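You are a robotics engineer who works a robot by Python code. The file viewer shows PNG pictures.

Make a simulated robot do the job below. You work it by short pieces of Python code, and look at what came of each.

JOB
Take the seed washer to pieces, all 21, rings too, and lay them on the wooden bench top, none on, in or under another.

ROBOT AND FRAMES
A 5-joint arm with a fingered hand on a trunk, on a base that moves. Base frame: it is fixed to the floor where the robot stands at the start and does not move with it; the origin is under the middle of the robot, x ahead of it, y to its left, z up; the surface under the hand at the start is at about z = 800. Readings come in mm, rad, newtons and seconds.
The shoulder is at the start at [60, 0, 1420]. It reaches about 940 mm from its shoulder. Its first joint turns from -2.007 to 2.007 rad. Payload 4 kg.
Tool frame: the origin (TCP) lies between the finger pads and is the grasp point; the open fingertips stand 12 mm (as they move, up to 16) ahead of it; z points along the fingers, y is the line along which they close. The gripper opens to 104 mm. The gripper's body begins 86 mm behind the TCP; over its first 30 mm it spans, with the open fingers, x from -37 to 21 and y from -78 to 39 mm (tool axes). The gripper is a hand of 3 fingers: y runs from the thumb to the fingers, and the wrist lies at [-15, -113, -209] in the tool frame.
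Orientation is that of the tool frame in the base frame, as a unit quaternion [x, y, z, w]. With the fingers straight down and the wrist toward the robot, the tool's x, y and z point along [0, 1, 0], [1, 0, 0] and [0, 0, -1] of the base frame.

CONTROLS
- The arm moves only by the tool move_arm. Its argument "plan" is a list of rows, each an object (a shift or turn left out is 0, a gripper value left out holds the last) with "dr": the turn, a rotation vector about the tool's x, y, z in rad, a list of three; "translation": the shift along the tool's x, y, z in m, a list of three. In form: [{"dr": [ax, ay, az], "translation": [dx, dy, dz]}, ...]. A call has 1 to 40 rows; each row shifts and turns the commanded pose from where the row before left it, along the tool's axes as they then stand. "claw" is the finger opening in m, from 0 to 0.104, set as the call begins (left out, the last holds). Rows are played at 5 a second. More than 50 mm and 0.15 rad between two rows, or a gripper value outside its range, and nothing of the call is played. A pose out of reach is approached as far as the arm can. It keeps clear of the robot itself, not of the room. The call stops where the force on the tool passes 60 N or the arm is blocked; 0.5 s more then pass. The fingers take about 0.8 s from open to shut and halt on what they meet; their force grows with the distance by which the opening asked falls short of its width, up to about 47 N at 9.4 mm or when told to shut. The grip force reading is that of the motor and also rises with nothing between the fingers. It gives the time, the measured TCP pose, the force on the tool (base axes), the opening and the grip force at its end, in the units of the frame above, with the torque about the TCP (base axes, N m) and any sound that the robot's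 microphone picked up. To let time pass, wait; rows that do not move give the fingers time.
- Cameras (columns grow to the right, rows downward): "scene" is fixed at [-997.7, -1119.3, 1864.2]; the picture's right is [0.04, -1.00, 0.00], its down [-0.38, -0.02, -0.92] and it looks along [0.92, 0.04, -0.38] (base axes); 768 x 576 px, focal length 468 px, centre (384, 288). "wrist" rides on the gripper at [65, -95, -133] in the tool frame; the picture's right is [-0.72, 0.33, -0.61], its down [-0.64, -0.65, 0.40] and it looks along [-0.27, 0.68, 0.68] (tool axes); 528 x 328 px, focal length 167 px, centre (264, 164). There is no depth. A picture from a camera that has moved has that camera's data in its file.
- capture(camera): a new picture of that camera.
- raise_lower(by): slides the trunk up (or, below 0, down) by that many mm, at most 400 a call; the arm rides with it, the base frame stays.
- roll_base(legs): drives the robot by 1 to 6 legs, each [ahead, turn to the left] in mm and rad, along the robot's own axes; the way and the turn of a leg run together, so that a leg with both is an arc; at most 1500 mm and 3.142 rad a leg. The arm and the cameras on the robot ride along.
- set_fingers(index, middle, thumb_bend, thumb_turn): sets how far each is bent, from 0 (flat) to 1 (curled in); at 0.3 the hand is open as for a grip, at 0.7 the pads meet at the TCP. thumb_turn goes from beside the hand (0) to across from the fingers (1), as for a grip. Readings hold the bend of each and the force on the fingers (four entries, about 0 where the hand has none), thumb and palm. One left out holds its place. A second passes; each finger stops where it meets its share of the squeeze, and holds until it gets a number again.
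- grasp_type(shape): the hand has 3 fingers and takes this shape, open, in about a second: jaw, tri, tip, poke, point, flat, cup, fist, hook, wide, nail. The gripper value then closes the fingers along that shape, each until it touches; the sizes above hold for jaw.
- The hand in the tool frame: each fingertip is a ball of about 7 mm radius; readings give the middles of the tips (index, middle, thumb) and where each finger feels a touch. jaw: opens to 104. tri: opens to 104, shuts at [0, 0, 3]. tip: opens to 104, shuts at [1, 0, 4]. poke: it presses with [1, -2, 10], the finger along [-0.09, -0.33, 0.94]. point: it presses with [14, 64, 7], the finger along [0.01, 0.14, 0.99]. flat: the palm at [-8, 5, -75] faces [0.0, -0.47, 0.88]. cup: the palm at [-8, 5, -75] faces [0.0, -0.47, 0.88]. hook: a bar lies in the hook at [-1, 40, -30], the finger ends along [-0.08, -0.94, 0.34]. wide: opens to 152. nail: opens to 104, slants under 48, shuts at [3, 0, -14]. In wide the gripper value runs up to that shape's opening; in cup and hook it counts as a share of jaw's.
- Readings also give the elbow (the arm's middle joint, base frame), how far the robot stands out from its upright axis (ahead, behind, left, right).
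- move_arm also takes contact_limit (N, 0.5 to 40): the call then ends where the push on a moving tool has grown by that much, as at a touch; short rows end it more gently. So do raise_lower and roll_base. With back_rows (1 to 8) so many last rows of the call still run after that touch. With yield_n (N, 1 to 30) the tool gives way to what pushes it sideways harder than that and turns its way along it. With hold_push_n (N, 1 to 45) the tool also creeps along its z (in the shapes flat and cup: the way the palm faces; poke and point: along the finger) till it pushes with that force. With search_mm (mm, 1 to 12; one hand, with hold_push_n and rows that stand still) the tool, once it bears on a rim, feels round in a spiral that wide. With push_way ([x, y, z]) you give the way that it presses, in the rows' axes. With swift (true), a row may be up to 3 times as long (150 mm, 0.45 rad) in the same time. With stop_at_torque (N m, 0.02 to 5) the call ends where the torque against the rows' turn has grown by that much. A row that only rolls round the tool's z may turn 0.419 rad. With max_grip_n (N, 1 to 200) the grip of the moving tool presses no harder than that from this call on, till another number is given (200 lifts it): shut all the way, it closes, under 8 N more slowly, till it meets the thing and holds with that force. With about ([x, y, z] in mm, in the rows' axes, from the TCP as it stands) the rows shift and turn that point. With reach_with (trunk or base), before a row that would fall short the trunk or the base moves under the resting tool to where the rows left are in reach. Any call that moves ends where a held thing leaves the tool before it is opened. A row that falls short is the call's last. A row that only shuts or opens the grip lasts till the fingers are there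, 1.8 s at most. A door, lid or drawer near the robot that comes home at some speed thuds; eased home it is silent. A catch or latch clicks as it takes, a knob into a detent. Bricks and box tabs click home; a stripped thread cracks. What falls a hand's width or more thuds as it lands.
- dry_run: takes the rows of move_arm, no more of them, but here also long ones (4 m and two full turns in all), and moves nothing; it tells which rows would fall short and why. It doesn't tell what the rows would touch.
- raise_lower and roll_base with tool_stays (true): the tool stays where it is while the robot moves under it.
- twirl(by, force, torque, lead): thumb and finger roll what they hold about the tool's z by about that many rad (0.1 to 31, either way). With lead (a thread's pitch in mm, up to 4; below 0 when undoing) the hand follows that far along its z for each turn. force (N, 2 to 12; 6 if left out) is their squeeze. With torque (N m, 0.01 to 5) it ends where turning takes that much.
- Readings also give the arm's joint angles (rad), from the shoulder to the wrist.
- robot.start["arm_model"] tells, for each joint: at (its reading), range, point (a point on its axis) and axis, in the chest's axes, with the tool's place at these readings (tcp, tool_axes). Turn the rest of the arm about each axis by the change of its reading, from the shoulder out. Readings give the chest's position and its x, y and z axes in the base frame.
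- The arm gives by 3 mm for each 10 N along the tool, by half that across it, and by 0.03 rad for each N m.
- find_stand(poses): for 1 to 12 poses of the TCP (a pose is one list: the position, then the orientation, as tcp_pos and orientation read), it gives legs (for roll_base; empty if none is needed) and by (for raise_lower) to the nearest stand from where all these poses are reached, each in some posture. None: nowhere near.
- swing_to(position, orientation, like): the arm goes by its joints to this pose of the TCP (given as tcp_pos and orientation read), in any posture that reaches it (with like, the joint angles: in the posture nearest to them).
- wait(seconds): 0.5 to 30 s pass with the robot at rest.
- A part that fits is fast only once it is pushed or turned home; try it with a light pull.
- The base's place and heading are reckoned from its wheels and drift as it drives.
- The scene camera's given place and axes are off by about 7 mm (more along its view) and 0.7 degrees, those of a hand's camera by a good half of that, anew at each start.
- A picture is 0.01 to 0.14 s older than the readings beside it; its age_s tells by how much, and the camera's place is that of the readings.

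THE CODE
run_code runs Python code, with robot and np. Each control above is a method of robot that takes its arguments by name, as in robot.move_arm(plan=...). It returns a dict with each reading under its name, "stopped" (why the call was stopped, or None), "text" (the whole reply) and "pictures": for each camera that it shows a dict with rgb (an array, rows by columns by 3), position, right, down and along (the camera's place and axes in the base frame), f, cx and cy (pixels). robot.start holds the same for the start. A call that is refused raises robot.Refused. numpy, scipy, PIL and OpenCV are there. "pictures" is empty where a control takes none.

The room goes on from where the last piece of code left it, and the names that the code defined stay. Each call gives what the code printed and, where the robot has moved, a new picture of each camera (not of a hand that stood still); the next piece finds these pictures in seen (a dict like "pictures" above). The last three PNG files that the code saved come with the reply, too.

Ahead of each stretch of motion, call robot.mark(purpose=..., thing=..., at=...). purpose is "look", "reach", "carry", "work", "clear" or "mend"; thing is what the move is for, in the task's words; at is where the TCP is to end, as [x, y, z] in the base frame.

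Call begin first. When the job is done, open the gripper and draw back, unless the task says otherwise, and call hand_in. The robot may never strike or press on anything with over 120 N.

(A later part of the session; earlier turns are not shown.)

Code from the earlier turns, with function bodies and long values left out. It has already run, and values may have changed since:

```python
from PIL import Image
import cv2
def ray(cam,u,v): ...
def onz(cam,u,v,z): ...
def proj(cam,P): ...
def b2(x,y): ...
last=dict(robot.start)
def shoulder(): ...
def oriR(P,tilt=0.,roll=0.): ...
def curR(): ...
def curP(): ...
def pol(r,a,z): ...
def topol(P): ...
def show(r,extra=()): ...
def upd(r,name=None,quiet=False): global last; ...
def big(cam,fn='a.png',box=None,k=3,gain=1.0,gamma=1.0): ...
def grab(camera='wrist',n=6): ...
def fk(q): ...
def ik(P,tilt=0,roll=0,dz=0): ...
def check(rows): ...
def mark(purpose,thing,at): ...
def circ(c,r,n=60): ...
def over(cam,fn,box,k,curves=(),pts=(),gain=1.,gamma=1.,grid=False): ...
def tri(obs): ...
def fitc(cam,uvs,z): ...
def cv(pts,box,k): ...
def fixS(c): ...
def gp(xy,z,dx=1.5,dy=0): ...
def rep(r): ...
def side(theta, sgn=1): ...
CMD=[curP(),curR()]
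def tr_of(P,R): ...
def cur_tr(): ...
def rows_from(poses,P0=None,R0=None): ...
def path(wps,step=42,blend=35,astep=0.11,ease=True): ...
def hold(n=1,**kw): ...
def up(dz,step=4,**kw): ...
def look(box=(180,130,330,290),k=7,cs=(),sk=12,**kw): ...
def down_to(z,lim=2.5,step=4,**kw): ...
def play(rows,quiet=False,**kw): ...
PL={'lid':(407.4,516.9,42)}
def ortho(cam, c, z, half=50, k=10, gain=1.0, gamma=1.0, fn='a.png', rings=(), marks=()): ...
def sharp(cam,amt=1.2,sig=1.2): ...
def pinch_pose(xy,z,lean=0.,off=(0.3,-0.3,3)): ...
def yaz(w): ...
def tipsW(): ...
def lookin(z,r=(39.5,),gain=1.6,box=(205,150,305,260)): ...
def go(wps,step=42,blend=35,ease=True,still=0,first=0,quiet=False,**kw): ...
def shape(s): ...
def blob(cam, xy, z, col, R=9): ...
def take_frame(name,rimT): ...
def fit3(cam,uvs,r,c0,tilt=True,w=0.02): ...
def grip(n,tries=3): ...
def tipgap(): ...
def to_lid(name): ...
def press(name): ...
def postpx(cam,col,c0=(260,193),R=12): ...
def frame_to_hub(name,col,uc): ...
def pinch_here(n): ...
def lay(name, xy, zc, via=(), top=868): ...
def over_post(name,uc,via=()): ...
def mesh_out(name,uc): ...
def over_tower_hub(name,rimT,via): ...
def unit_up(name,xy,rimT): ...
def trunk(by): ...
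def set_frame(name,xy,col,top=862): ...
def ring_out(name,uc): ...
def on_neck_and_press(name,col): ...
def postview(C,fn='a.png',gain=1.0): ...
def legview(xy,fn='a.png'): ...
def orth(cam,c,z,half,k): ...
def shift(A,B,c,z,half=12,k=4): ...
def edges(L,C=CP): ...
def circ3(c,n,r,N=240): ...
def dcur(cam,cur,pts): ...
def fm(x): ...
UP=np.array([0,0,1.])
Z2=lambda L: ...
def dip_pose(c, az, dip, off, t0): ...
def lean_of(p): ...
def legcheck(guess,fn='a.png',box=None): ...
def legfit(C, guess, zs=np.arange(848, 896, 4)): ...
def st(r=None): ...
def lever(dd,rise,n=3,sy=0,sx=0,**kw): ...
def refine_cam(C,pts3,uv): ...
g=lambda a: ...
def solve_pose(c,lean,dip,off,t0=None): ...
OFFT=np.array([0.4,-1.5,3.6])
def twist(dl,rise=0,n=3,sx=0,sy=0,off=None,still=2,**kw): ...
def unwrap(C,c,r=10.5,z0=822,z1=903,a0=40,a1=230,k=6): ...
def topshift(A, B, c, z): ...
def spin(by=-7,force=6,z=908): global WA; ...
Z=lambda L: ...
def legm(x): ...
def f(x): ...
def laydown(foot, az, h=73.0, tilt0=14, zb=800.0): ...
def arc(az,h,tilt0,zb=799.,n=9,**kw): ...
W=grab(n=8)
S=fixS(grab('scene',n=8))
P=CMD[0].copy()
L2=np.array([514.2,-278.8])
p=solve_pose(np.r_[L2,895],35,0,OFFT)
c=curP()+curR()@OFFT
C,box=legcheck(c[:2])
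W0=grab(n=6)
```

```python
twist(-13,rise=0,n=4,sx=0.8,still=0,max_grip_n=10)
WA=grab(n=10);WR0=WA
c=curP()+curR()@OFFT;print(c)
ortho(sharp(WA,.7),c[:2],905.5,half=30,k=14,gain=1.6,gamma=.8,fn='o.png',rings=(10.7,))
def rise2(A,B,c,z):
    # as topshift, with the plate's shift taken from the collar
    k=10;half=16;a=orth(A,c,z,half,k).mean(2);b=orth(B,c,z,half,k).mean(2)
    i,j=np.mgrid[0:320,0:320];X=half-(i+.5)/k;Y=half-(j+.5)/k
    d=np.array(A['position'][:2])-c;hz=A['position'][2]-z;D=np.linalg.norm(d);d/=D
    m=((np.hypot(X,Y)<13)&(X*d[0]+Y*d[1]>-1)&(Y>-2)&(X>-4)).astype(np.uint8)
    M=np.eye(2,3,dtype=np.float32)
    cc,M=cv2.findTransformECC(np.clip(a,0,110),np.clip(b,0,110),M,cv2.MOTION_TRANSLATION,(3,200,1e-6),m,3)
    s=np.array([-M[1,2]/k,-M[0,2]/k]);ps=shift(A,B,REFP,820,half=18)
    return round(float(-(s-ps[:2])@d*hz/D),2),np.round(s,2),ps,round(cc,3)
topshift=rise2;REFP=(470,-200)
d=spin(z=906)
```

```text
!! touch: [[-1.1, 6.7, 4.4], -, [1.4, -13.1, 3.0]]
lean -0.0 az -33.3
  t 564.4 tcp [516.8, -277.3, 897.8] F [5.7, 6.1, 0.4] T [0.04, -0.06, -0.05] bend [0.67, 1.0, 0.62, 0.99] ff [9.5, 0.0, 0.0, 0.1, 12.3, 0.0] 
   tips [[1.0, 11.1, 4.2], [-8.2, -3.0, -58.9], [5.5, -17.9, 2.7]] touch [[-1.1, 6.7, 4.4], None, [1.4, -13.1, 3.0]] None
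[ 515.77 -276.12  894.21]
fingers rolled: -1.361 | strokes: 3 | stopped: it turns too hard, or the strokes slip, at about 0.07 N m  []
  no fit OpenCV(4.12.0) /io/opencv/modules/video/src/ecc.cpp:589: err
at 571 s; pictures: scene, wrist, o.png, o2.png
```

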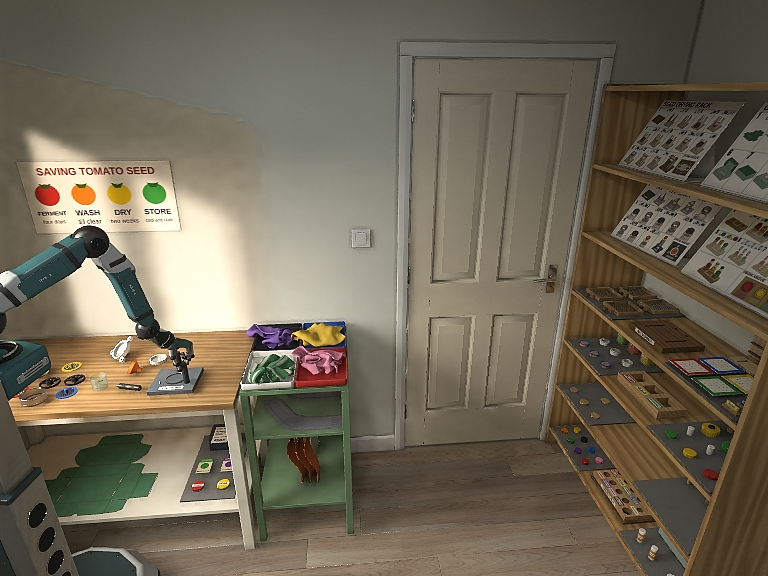

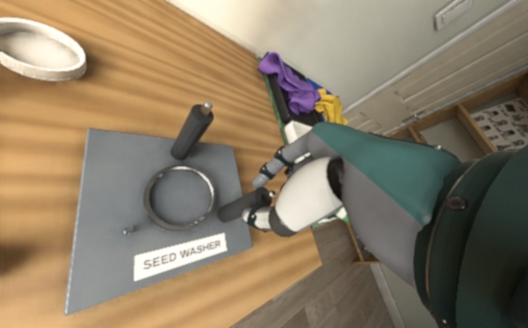

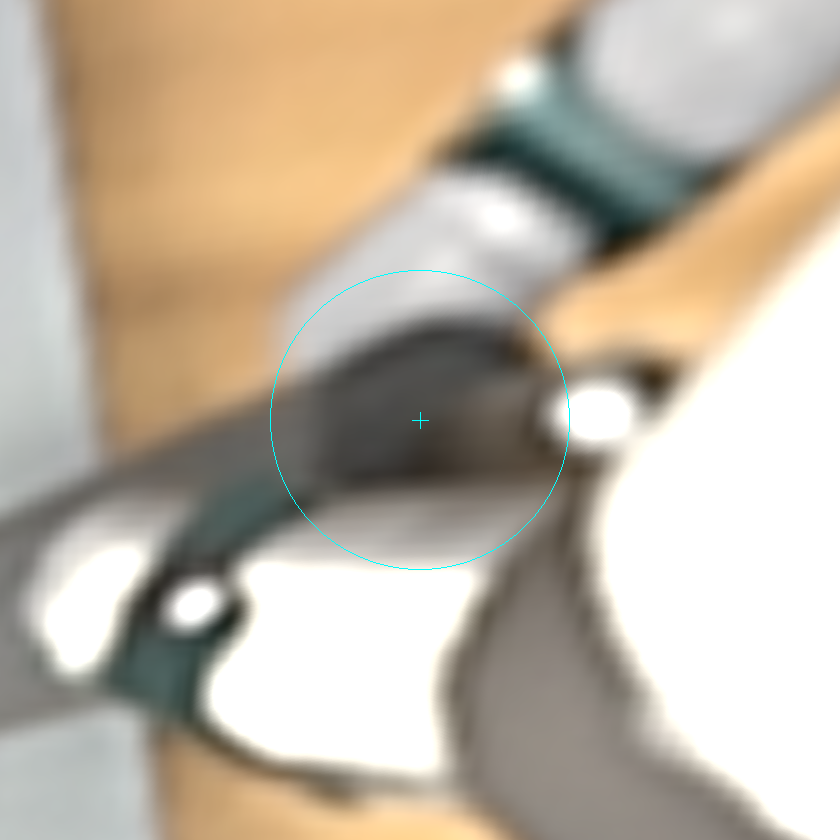

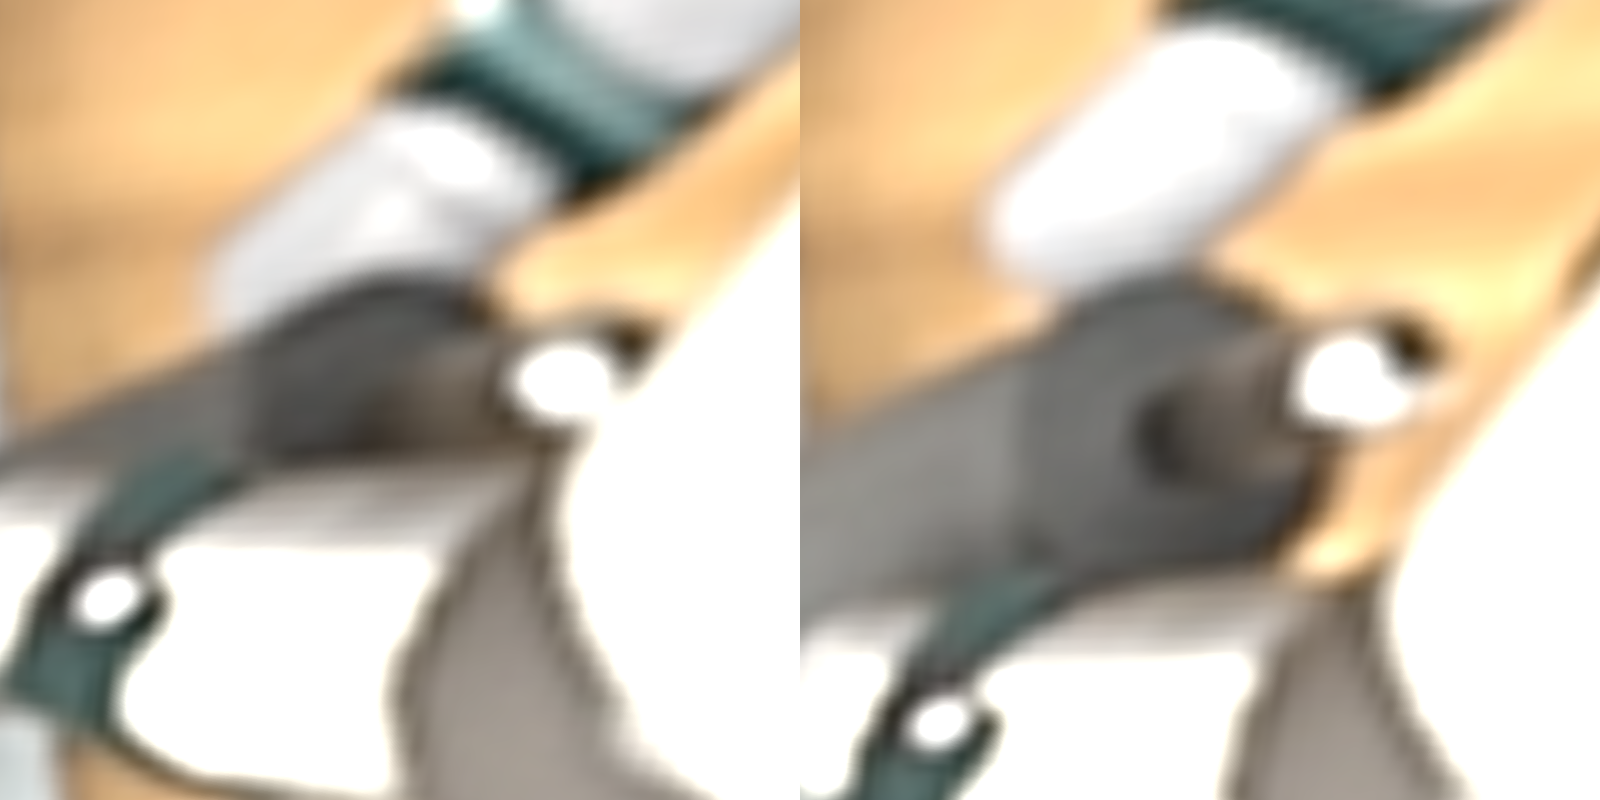

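```python
st();CMD[:]=[curP(),curR()]
c=curP()+curR()@OFFT;print(c)
P=CMD[0].copy();go([[P[0]-2.0,P[1]-0.3,P[2],0,0]],ease=False)
WA=grab(n=10);WR0=WA
c=curP()+curR()@OFFT;print(c)
ortho(sharp(WA,.7),c[:2],905.5,half=30,k=14,gain=1.6,gamma=.8,fn='o.png',rings=(10.7,))
d=spin(by=-2,force=12,z=906)
```

```text
t 571.3 tcp [515.9, -279.1, 897.6] F [0.0, 0.4, -0.3] T [0.01, 0.01, -0.03] bend [0.64, 0.96, 0.62, 1.0] ff [0.1, 0.1, 0.0, 0.0, 0.8, 0.1] 
   tips [[8.1, 15.7, 4.1], [-8.0, -3.6, -51.9], [-2.5, -21.7, 3.0]] touch [None, None, [-3.7, -14.2, 3.6]] None
[ 514.86 -277.92  894.01]
t 572.0 tcp [514.3, -279.4, 897.3] err [ 0.4  0.  -0.3] [-4. -0.  7.] F [-1.5, -0.5, 0.1] T [0.01, -0.02, 0.0] w 24.5 ff [0.0, 0.0, 0.1, 0.0, 0.7, 0.0]
  !! touch: [-, -, [1.4, -11.5, 3.1]]
[ 513.26 -278.27  893.69]
fingers rolled: -0.803 | strokes: 2 | stopped: it turns too hard, or the strokes slip, at about 0.13 N m  []
  rise (-0.65, array([-0.06,  0.87], dtype=float32), array([0.11, 0.29, 0.99]), 0.974)
at 579 s; pictures: scene, wrist, o.png, o2.png
```

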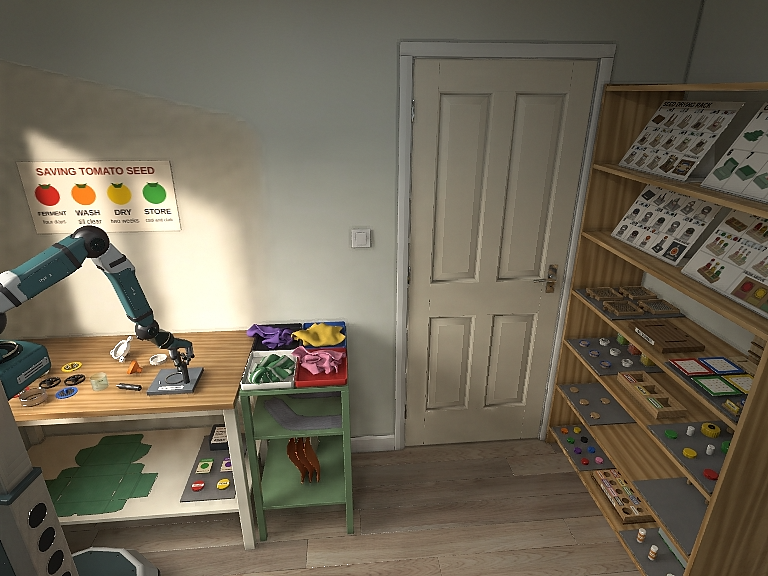

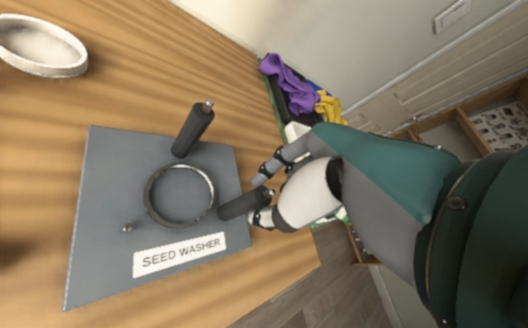

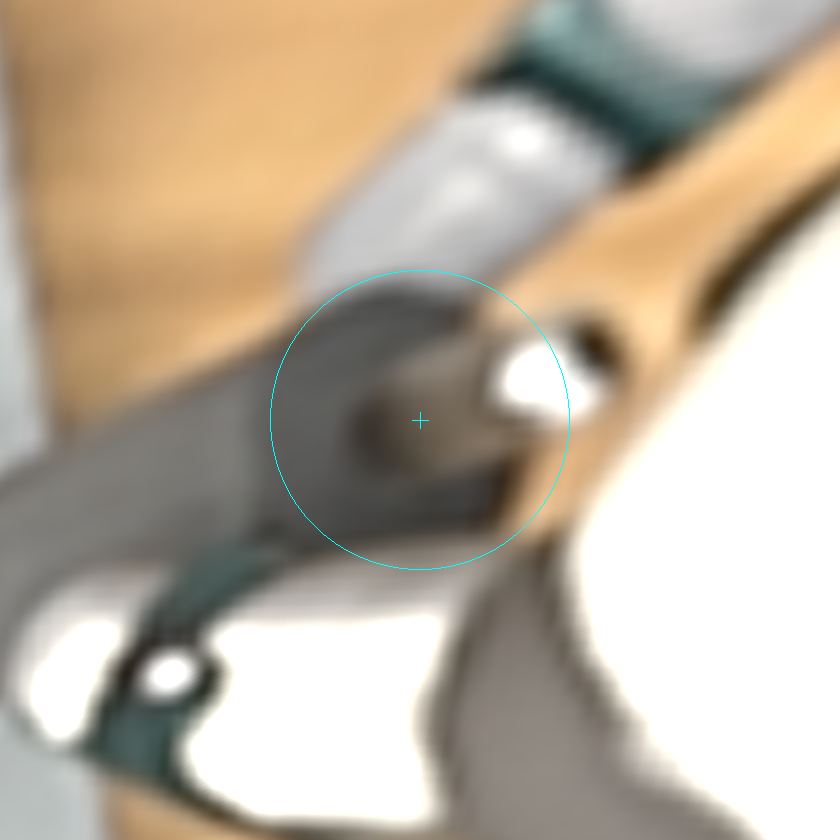

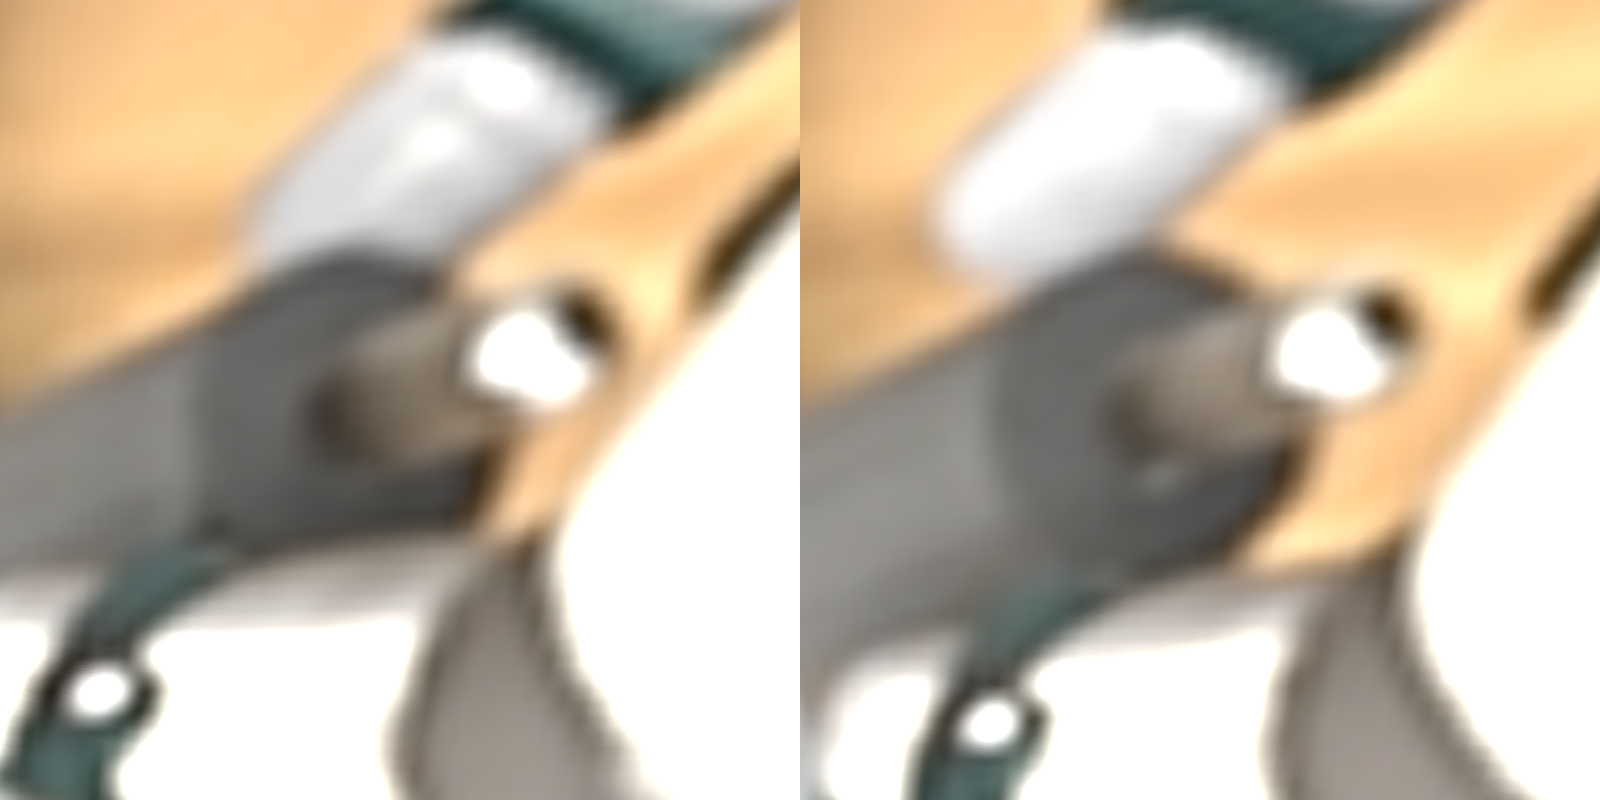

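```python
a=orth(sharp(W0,.7),(530,-225),820,110,4);b=orth(sharp(WA,.7),(530,-225),820,110,4)
Image.fromarray(np.hstack([g(a),g(b)])).save('o.png');st()
```

```text
t 579.3 tcp [514.3, -279.9, 897.2] F [-0.14, 0.2, 0.14] T [0.0, -0.03, 0.02] bend [0.62, 0.96, 0.65, 1.0] ff [0.0, 0.1, 0.1, 0.0, 0.2, 0.0] 
   tips [[6.8, 16.9, 4.7], [-9.6, -2.6, -51.6], [-7.5, -20.4, 3.7]] touch None None
at 579 s; pictures: o.png
```

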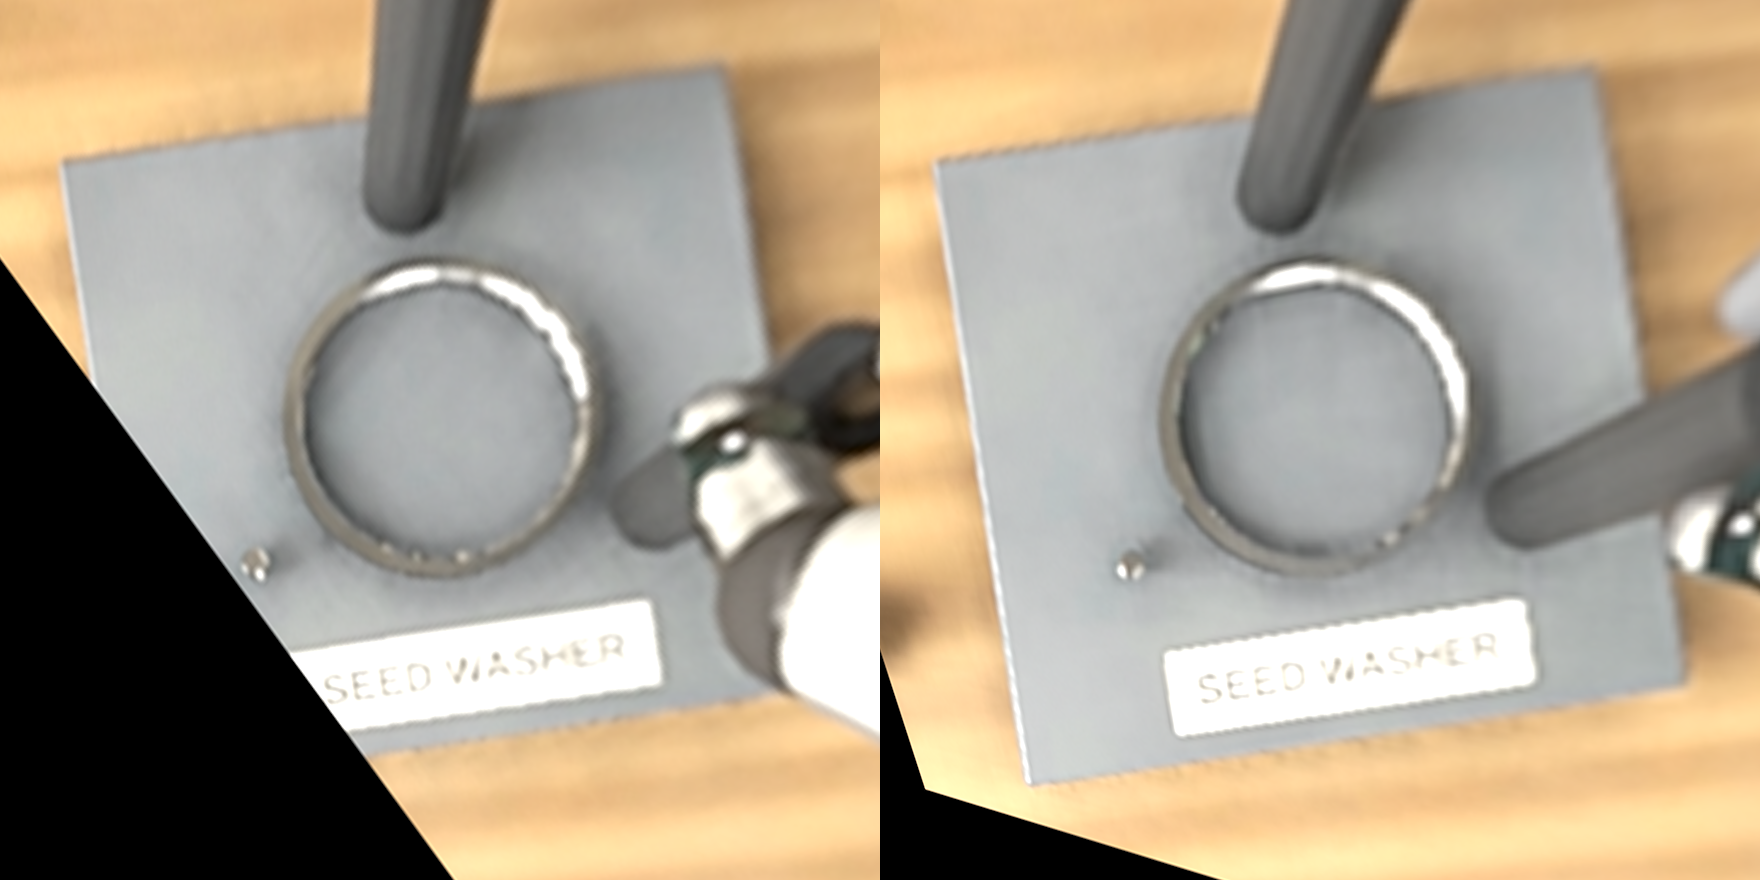

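```python
mark('mend','leg',[514,-279,897])
twist(0,n=1,sx=0.5,sy=-0.3,claw=0.026,still=0)
hold(2,claw=0,max_grip_n=42,quiet=True)
for k in range(3):
    ff=last['finger forces']
    if min(ff[0],ff[4])>33: break
    hold(2,quiet=True)
st()
def sidef():
    F=np.array(last.get('mean force',last['contact_force']));R=CMD[1];azr=np.arctan2(R[1,1],R[0,1])
    return F@[-np.sin(azr),np.cos(azr),0],F@[np.cos(azr),np.sin(azr),0],F[2]
print(sidef())
twist(-7,n=2,still=1);print(sidef())
```

```text
lean -0.0 az -33.2
  t 580.1 tcp [515.2, -277.7, 897.5] F [0.8, 0.8, -1.0] T [0.0, 0.02, 0.02] bend [0.59, 0.93, 0.59, 1.0] ff [0.0, 0.0, 0.0, 0.1, 0.0, 0.0] 
   tips [[-0.2, 20.6, 3.8], [-9.2, -4.3, -47.4], [0.0, -22.0, 2.6]] touch None None
  !! mean force: [0.5, 1.87, 0.1]
  !! touch: [[1.6, 8.5, 2.7], -, [-2.1, -11.1, 1.9]]
  t 581.2 tcp [513.9, -275.7, 896.7] F [0.5, 1.87, 0.1] T [0.05, -0.02, 0.04] bend [0.66, 0.96, 0.64, 1.0] ff [37.6, 0.0, 0.0, 0.0, 37.8, 0.1] 
   tips [[2.2, 11.9, 2.8], [-8.9, -4.0, -52.1], [-1.7, -14.5, 2.1]] touch [[1.6, 8.5, 2.7], None, [-2.1, -11.1, 1.9]] None
(np.float64(1.838503443565961), np.float64(-0.605644357685353), np.float64(0.1))
  !! touch: [[-0.1, 9.9, 4.0], -, [0.4, -10.9, 3.2]]
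lean -7.0 az -23.2
  t 582.1 tcp [514.4, -274.8, 896.5] F [0.2, 4.1, -1.0] T [0.13, 0.0, 0.05] bend [0.66, 1.0, 0.64, 1.0] ff [37.0, 0.0, 0.0, 0.1, 36.7, 0.0] 
   tips [[0.7, 12.9, 3.6], [-8.8, -2.9, -58.3], [1.7, -15.0, 2.1]] touch [[-0.1, 9.9, 4.0], None, [0.4, -10.9, 3.2]] None
(np.float64(3.8472929932774145), np.float64(-1.431201112310394), np.float64(-1.0))
at 582 s; pictures: scene, wrist
```

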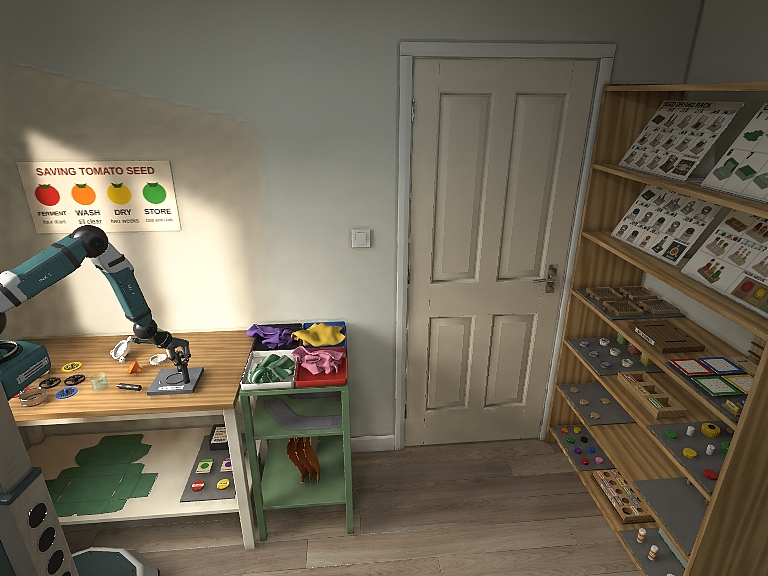

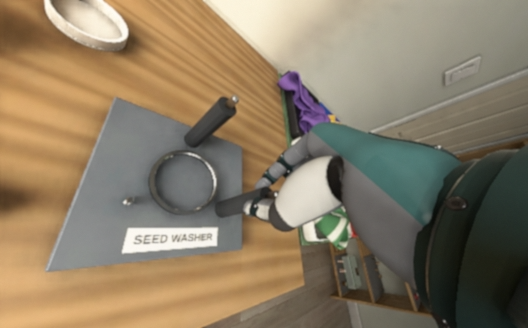

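```python
OFFJ=np.array([-2.0,-0.8,3.6]);L2=np.array([513.6,-278.3])
pj=solve_pose(np.r_[L2,936],13,0,OFFJ)
mark('mend','leg',[514,-279,898])
go([solve_pose(np.r_[L2+[0,1],915],0.01,0,OFFT,[0,0.]),pj],step=20,first=2,claw=0.034)
shape('jaw')
p=solve_pose(np.r_[L2,894],13,0,OFFJ)
go([p],step=18,claw=0.044,max_grip_n=200)
c=curP()+curR()@OFFJ;print(c,last['fingertips'])
C=grab(n=10)
ortho(sharp(C,.7),c[:2],904.5,half=30,k=14,gain=1.6,gamma=.8,fn='o.png',rings=(10.5,))
ortho(sharp(C,.7),c[:2],820,half=30,k=14,gain=1.6,gamma=.8,fn='o2.png',rings=(10.5,))
```

```text
t 586.2 tcp [515.2, -278.5, 940.5] err [ 0.2 -0.3  0.5] [-2.  1.  2.] F [0.3, -0.1, 0.6] T [-0.04, -0.01, -0.05] w 37.4 ff [0.0, 0.0, 0.1, 0.1, 0.0, 0.1]
t 588.6 tcp [515.5, -278.2, 898.5] err [0.5 0.  0.5] [-2.  1.  5.] F [-0.6, 0.8, 0.2] T [0.0, -0.02, -0.02] w 40.6 ff [0.1, 0.0, 0.0, 0.0, 0.0, 0.0]
[ 514.11 -278.31  894.54] [[6.0, 24.0, 2.6], [-9.8, 28.6, 3.2], [1.3, -22.6, 1.4]]
at 589 s; pictures: scene, wrist, o.png, o2.png
```

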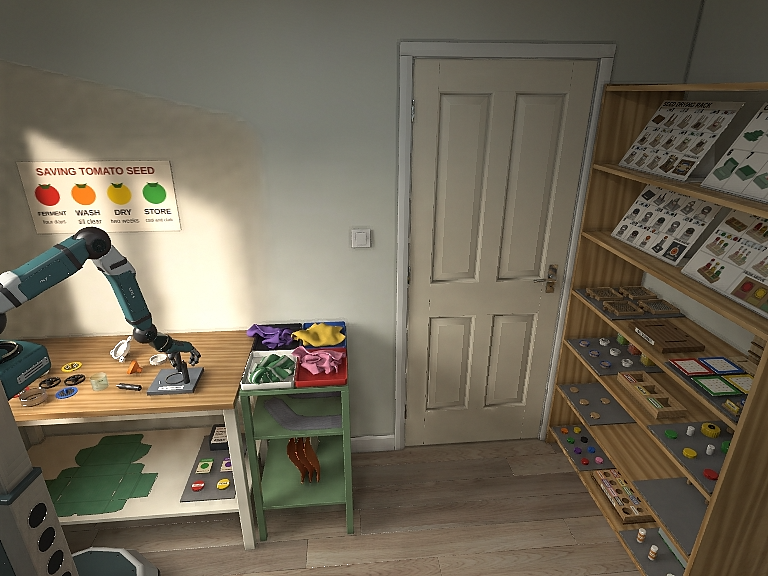

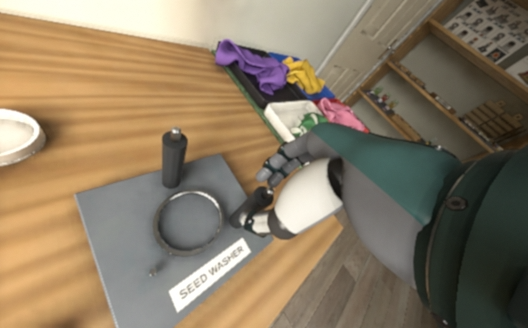

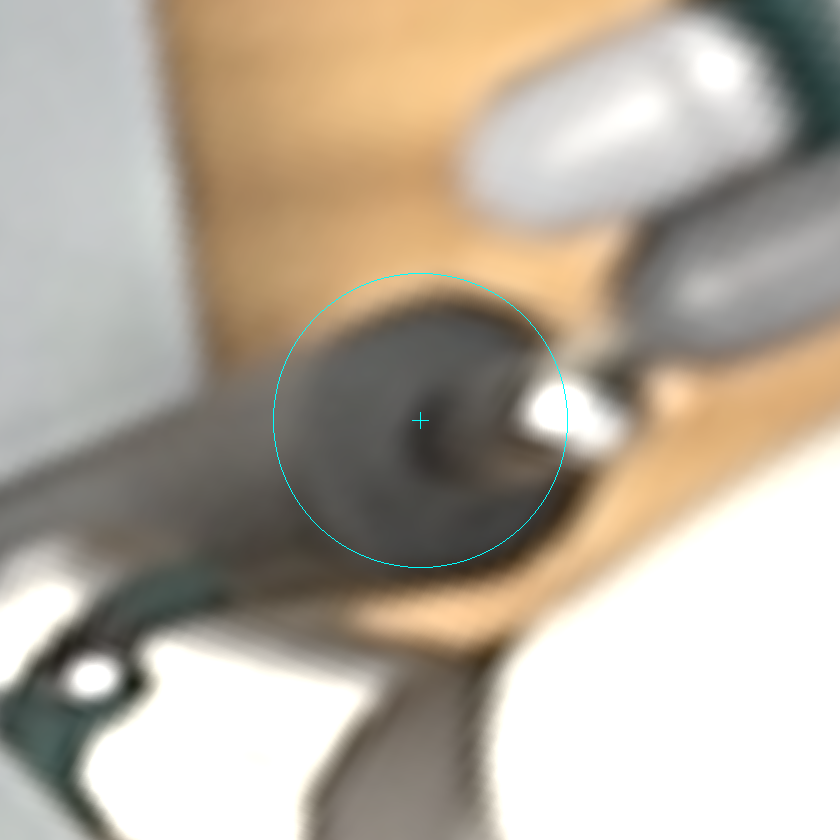

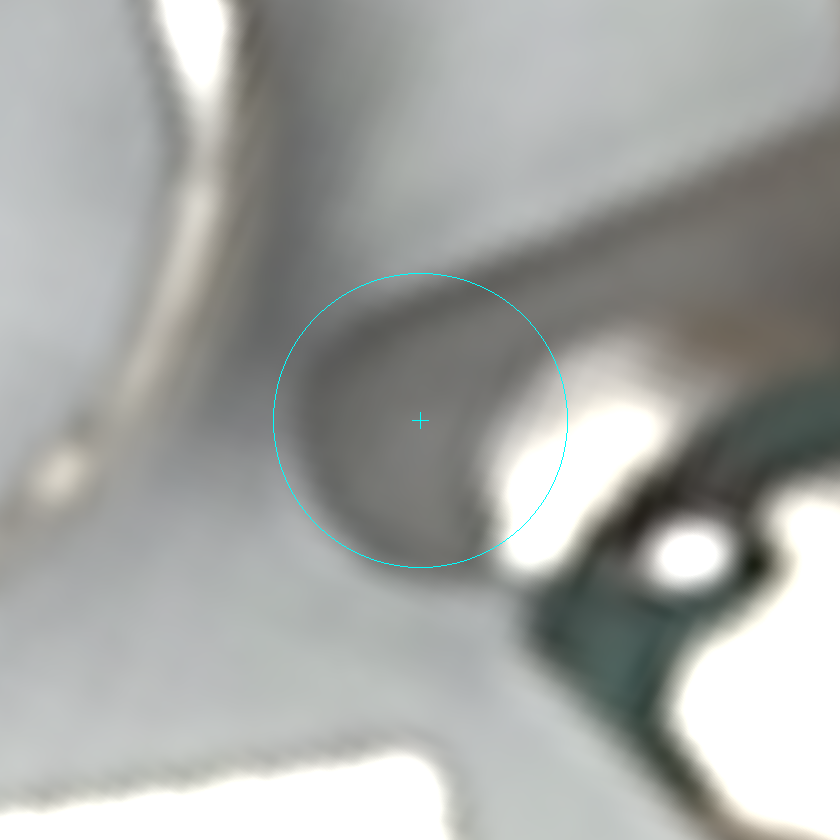

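```python
mark('work','leg',[514,-280,898])
twist(0,n=1,sx=-2.1,sy=0.5,off=OFFJ,claw=0,max_grip_n=40,still=2)
for k in range(3):
    ff=last['finger forces']
    if min(ff[0]+ff[1],ff[4])>30: break
    hold(2,quiet=True)
st();print(sidef());W0=grab(n=6)
twist(-13,rise=-1,n=4,off=OFFJ,still=1);print(sidef())
```

```text
!! mean force: [0.02, 0.17, -0.33]
  !! touch: [-, -, [-0.8, -13.1, 2.9]]
lean 13.0 az -51.4
  t 589.7 tcp [515.2, -279.4, 899.0] F [0.02, 0.17, -0.33] T [0.0, 0.01, 0.01] bend [0.63, 0.62, 0.6, 1.0] ff [0.0, 0.0, 0.1, 0.0, 0.3, 0.1] 
   tips [[5.7, 15.3, 3.7], [-10.9, 18.0, 4.1], [0.4, -20.0, 2.6]] touch [None, None, [-0.8, -13.1, 2.9]] None
  !! mean force: [0.39, -0.42, 0.12]
  !! touch: [[4.4, 7.7, 3.3], [-6.9, 7.3, 3.9], [-1.4, -12.8, 2.0]]
  !! mean force: [1.38, 2.52, 0.46]
  !! touch: [[4.0, 7.7, 3.0], [-9.0, 8.9, 7.0], [-1.6, -11.9, 2.0]]
  !! mean force: [2.24, 4.04, -0.09]
  !! touch: [[4.1, 8.4, 2.9], [-7.4, 8.0, 6.8], [0.4, -12.2, 1.7]]
  t 592.1 tcp [513.7, -279.5, 899.0] F [2.24, 4.04, -0.09] T [-0.14, 0.0, -0.06] bend [0.68, 0.67, 0.62, 1.0] ff [26.7, 18.7, 0.1, 0.0, 35.9, 0.0] 
   tips [[7.3, 10.4, 4.7], [-10.7, 11.3, 4.5], [0.9, -16.7, 1.3]] touch [[4.1, 8.4, 2.9], [-7.4, 8.0, 6.8], [0.4, -12.2, 1.7]] None
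(np.float64(4.271824252256949), np.float64(-1.7580436734704166), np.float64(-0.09))
  !! touch: [[4.1, 8.6, 3.6], [-6.2, 7.3, 6.1], [3.4, -12.5, 2.1]]
lean 0.0 az -33.2
  t 593.5 tcp [514.2, -279.3, 898.9] F [-0.2, -3.1, 2.9] T [0.02, -0.14, -0.21] bend [0.68, 0.68, 0.62, 0.99] ff [26.6, 17.0, 0.0, 0.0, 36.4, 0.0] 
   tips [[5.6, 10.8, 3.6], [-11.2, 9.7, 4.3], [5.6, -15.5, 1.9]] touch [[4.1, 8.6, 3.6], [-6.2, 7.3, 6.1], [3.4, -12.5, 2.1]] None
(np.float64(-2.7021751490864943), np.float64(1.532399903308331), np.float64(2.9))
at 593 s; pictures: scene, wrist
```

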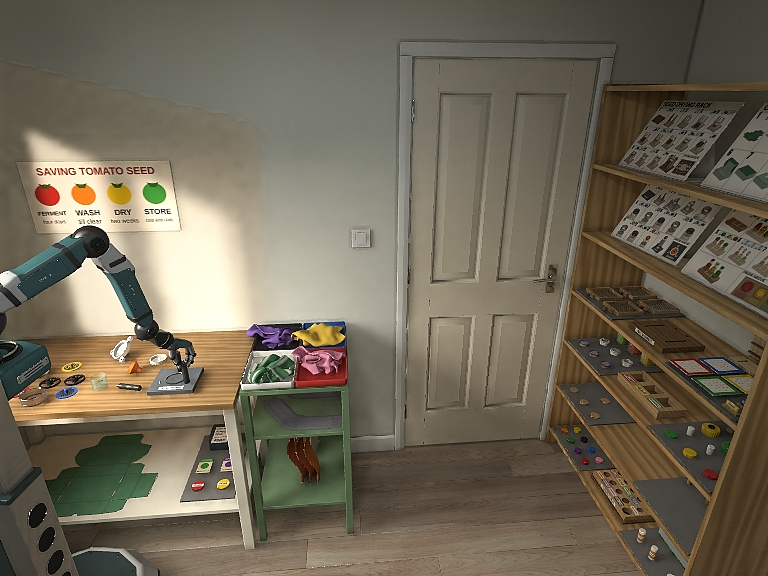

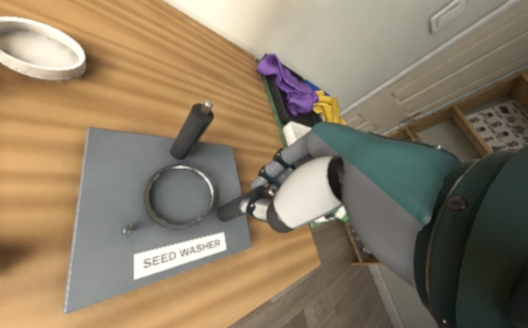

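```python
twist(-12,rise=0,n=4,off=OFFJ,still=1);print(sidef())
W=grab(n=6)
a=orth(sharp(W0,.7),(530,-225),820,110,4);b=orth(sharp(W,.7),(530,-225),820,110,4)
Image.fromarray(np.hstack([g(a),g(b)])).save('o.png')
```

```text
!! touch: [[5.1, 7.9, 3.8], [-7.4, 7.0, 3.0], [3.7, -10.9, 2.1]]
lean -12.0 az -16.2
  t 594.6 tcp [513.0, -278.6, 897.7] F [-3.1, -4.3, 5.9] T [0.23, -0.12, -0.18] bend [0.67, 0.68, 0.62, 0.99] ff [26.1, 19.1, 0.0, 0.1, 40.4, 0.0] 
   tips [[6.5, 10.0, 3.8], [-11.2, 9.7, 4.3], [5.0, -15.1, 2.0]] touch [[5.1, 7.9, 3.8], [-7.4, 7.0, 3.0], [3.7, -10.9, 2.1]] None
(np.float64(-4.995524663679944), np.float64(-1.7733395993338041), np.float64(5.9))
at 595 s; pictures: scene, wrist, o.png
```

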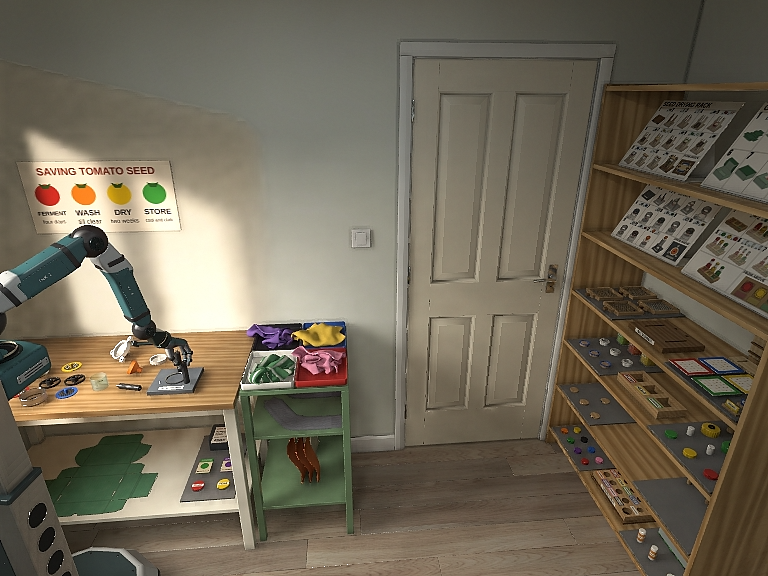

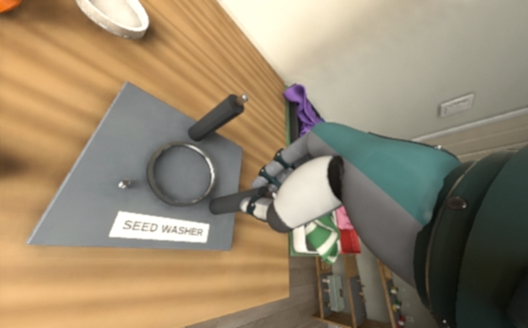

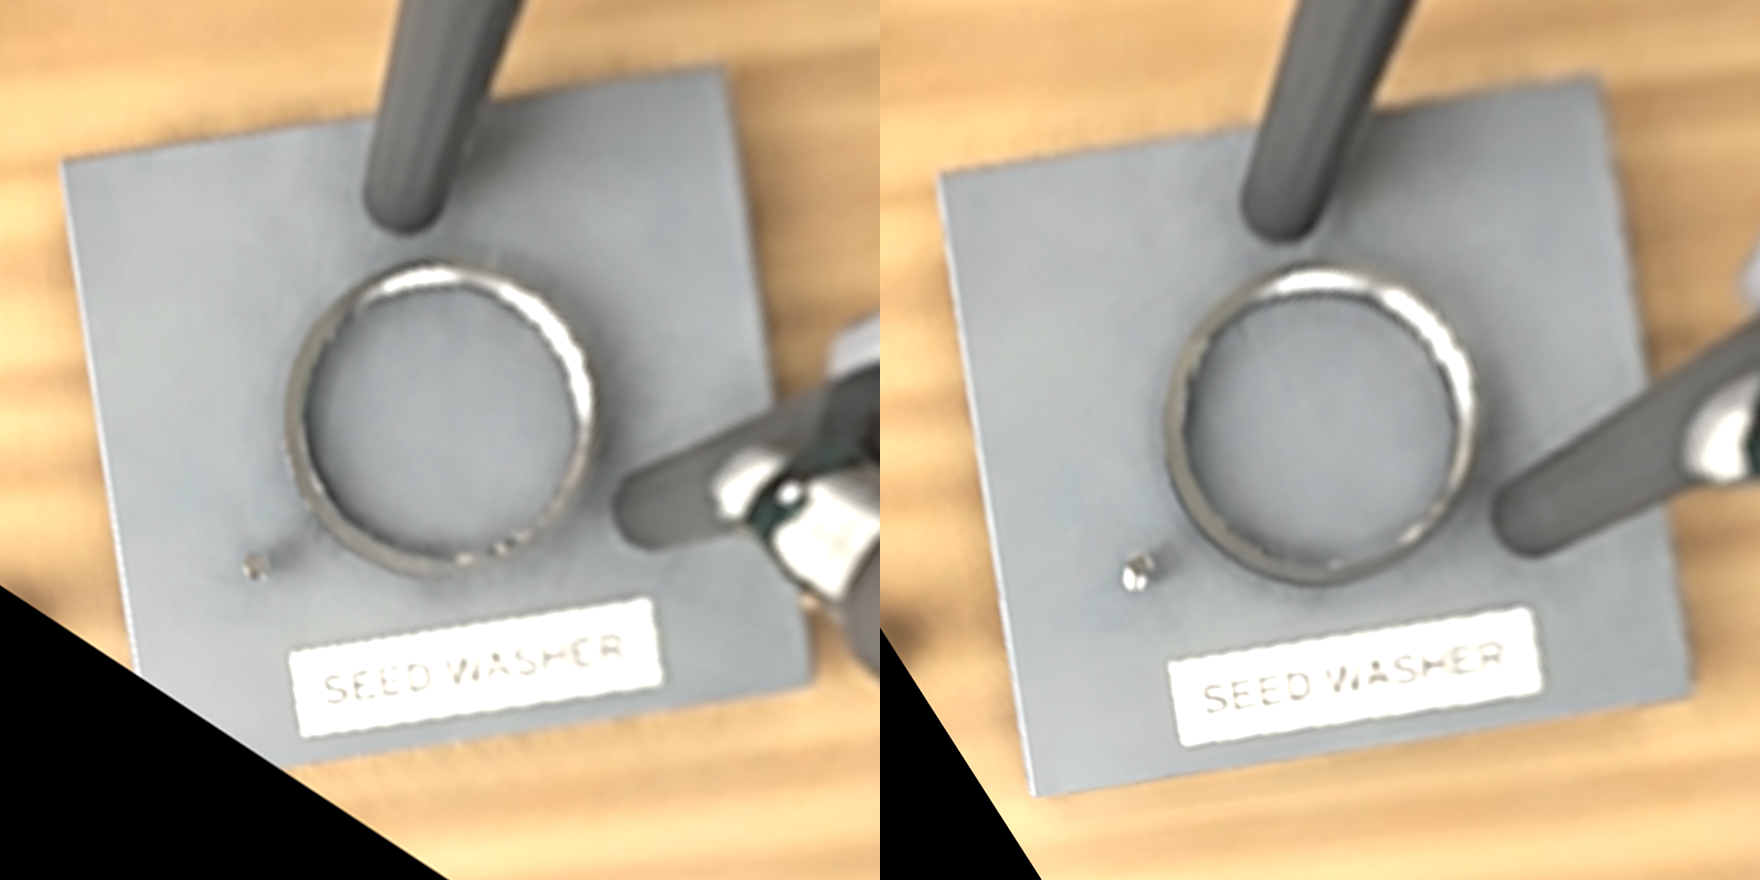

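```python
twist(-20,rise=1.5,n=5,sx=-1.0,off=OFFJ,still=2);print(sidef())
```

```text
!! mean force: [-1.27, -0.08, -0.06]
  !! touch: [[2.4, 6.9, 8.6], [-13.3, 9.0, 3.2], [-4.3, -10.6, 2.4]]
lean -32.0 az 5.3
  t 596.4 tcp [514.1, -274.7, 896.3] F [-1.27, -0.08, -0.06] T [0.34, -0.2, -0.03] bend [0.71, 0.65, 0.62, 1.0] ff [24.5, 16.0, 0.1, 0.0, 32.2, 0.0] 
   tips [[7.0, 7.9, 1.7], [-15.2, 11.8, 3.9], [-5.1, -15.4, 2.8]] touch [[2.4, 6.9, 8.6], [-13.3, 9.0, 3.2], [-4.3, -10.6, 2.4]] None
(np.float64(0.03770868011257264), np.float64(-1.2719583544456823), np.float64(-0.06))
at 596 s; pictures: scene, wrist
```

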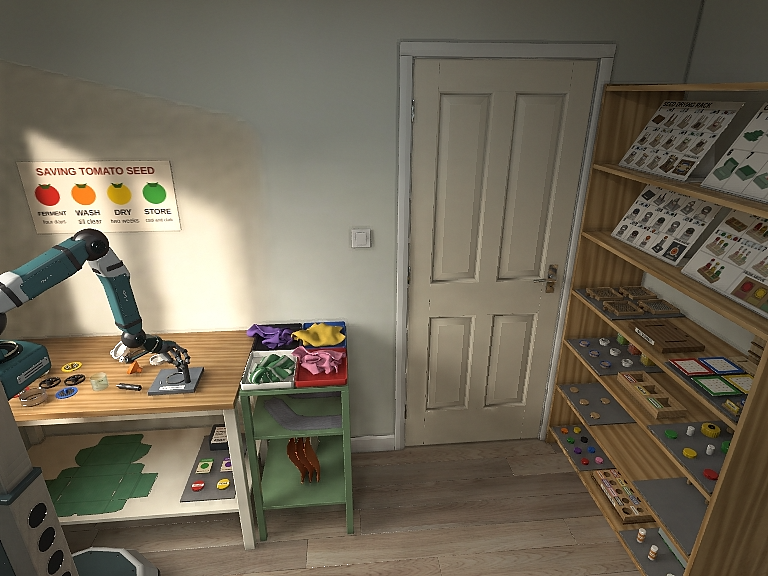

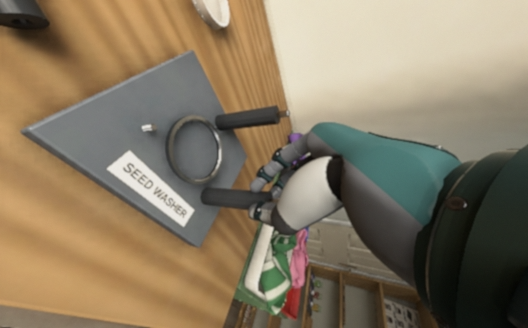

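```python
L3=np.array([590.2,-215.4]);L2=np.array([512.8,-279.6])
mark('reach','leg',[591,-216,898])
p=solve_pose(np.r_[L3,894],20,0,OFFJ)
pa=solve_pose(np.r_[L2+[0,2],945],-25,0,OFFJ)
go([pa,[p[0],p[1],950,*p[3:]],p],step=36,blend=22,first=2,claw=0.046)
c=curP()+curR()@OFFJ;print(c,last['fingertips'])
C=grab(n=10)
ortho(sharp(C,.7),c[:2],904.5,half=30,k=14,gain=1.6,gamma=.8,fn='o.png',rings=(10.5,))
```

```text
t 601.7 tcp [591.3, -216.1, 897.9] err [ 0.1 -0.5 -0.2] [-4. -2.  5.] F [0.3, -0.3, -0.9] T [0.01, 0.01, -0.01] w 47.3 ff [0.0, 0.0, 0.0, 0.1, 0.0, 0.1]
[ 590.3  -215.93  893.83] [[5.3, 30.7, 4.3], [-11.2, 31.0, 3.6], [-0.1, -30.3, 3.3]]
at 602 s; pictures: scene, wrist, o.png
```

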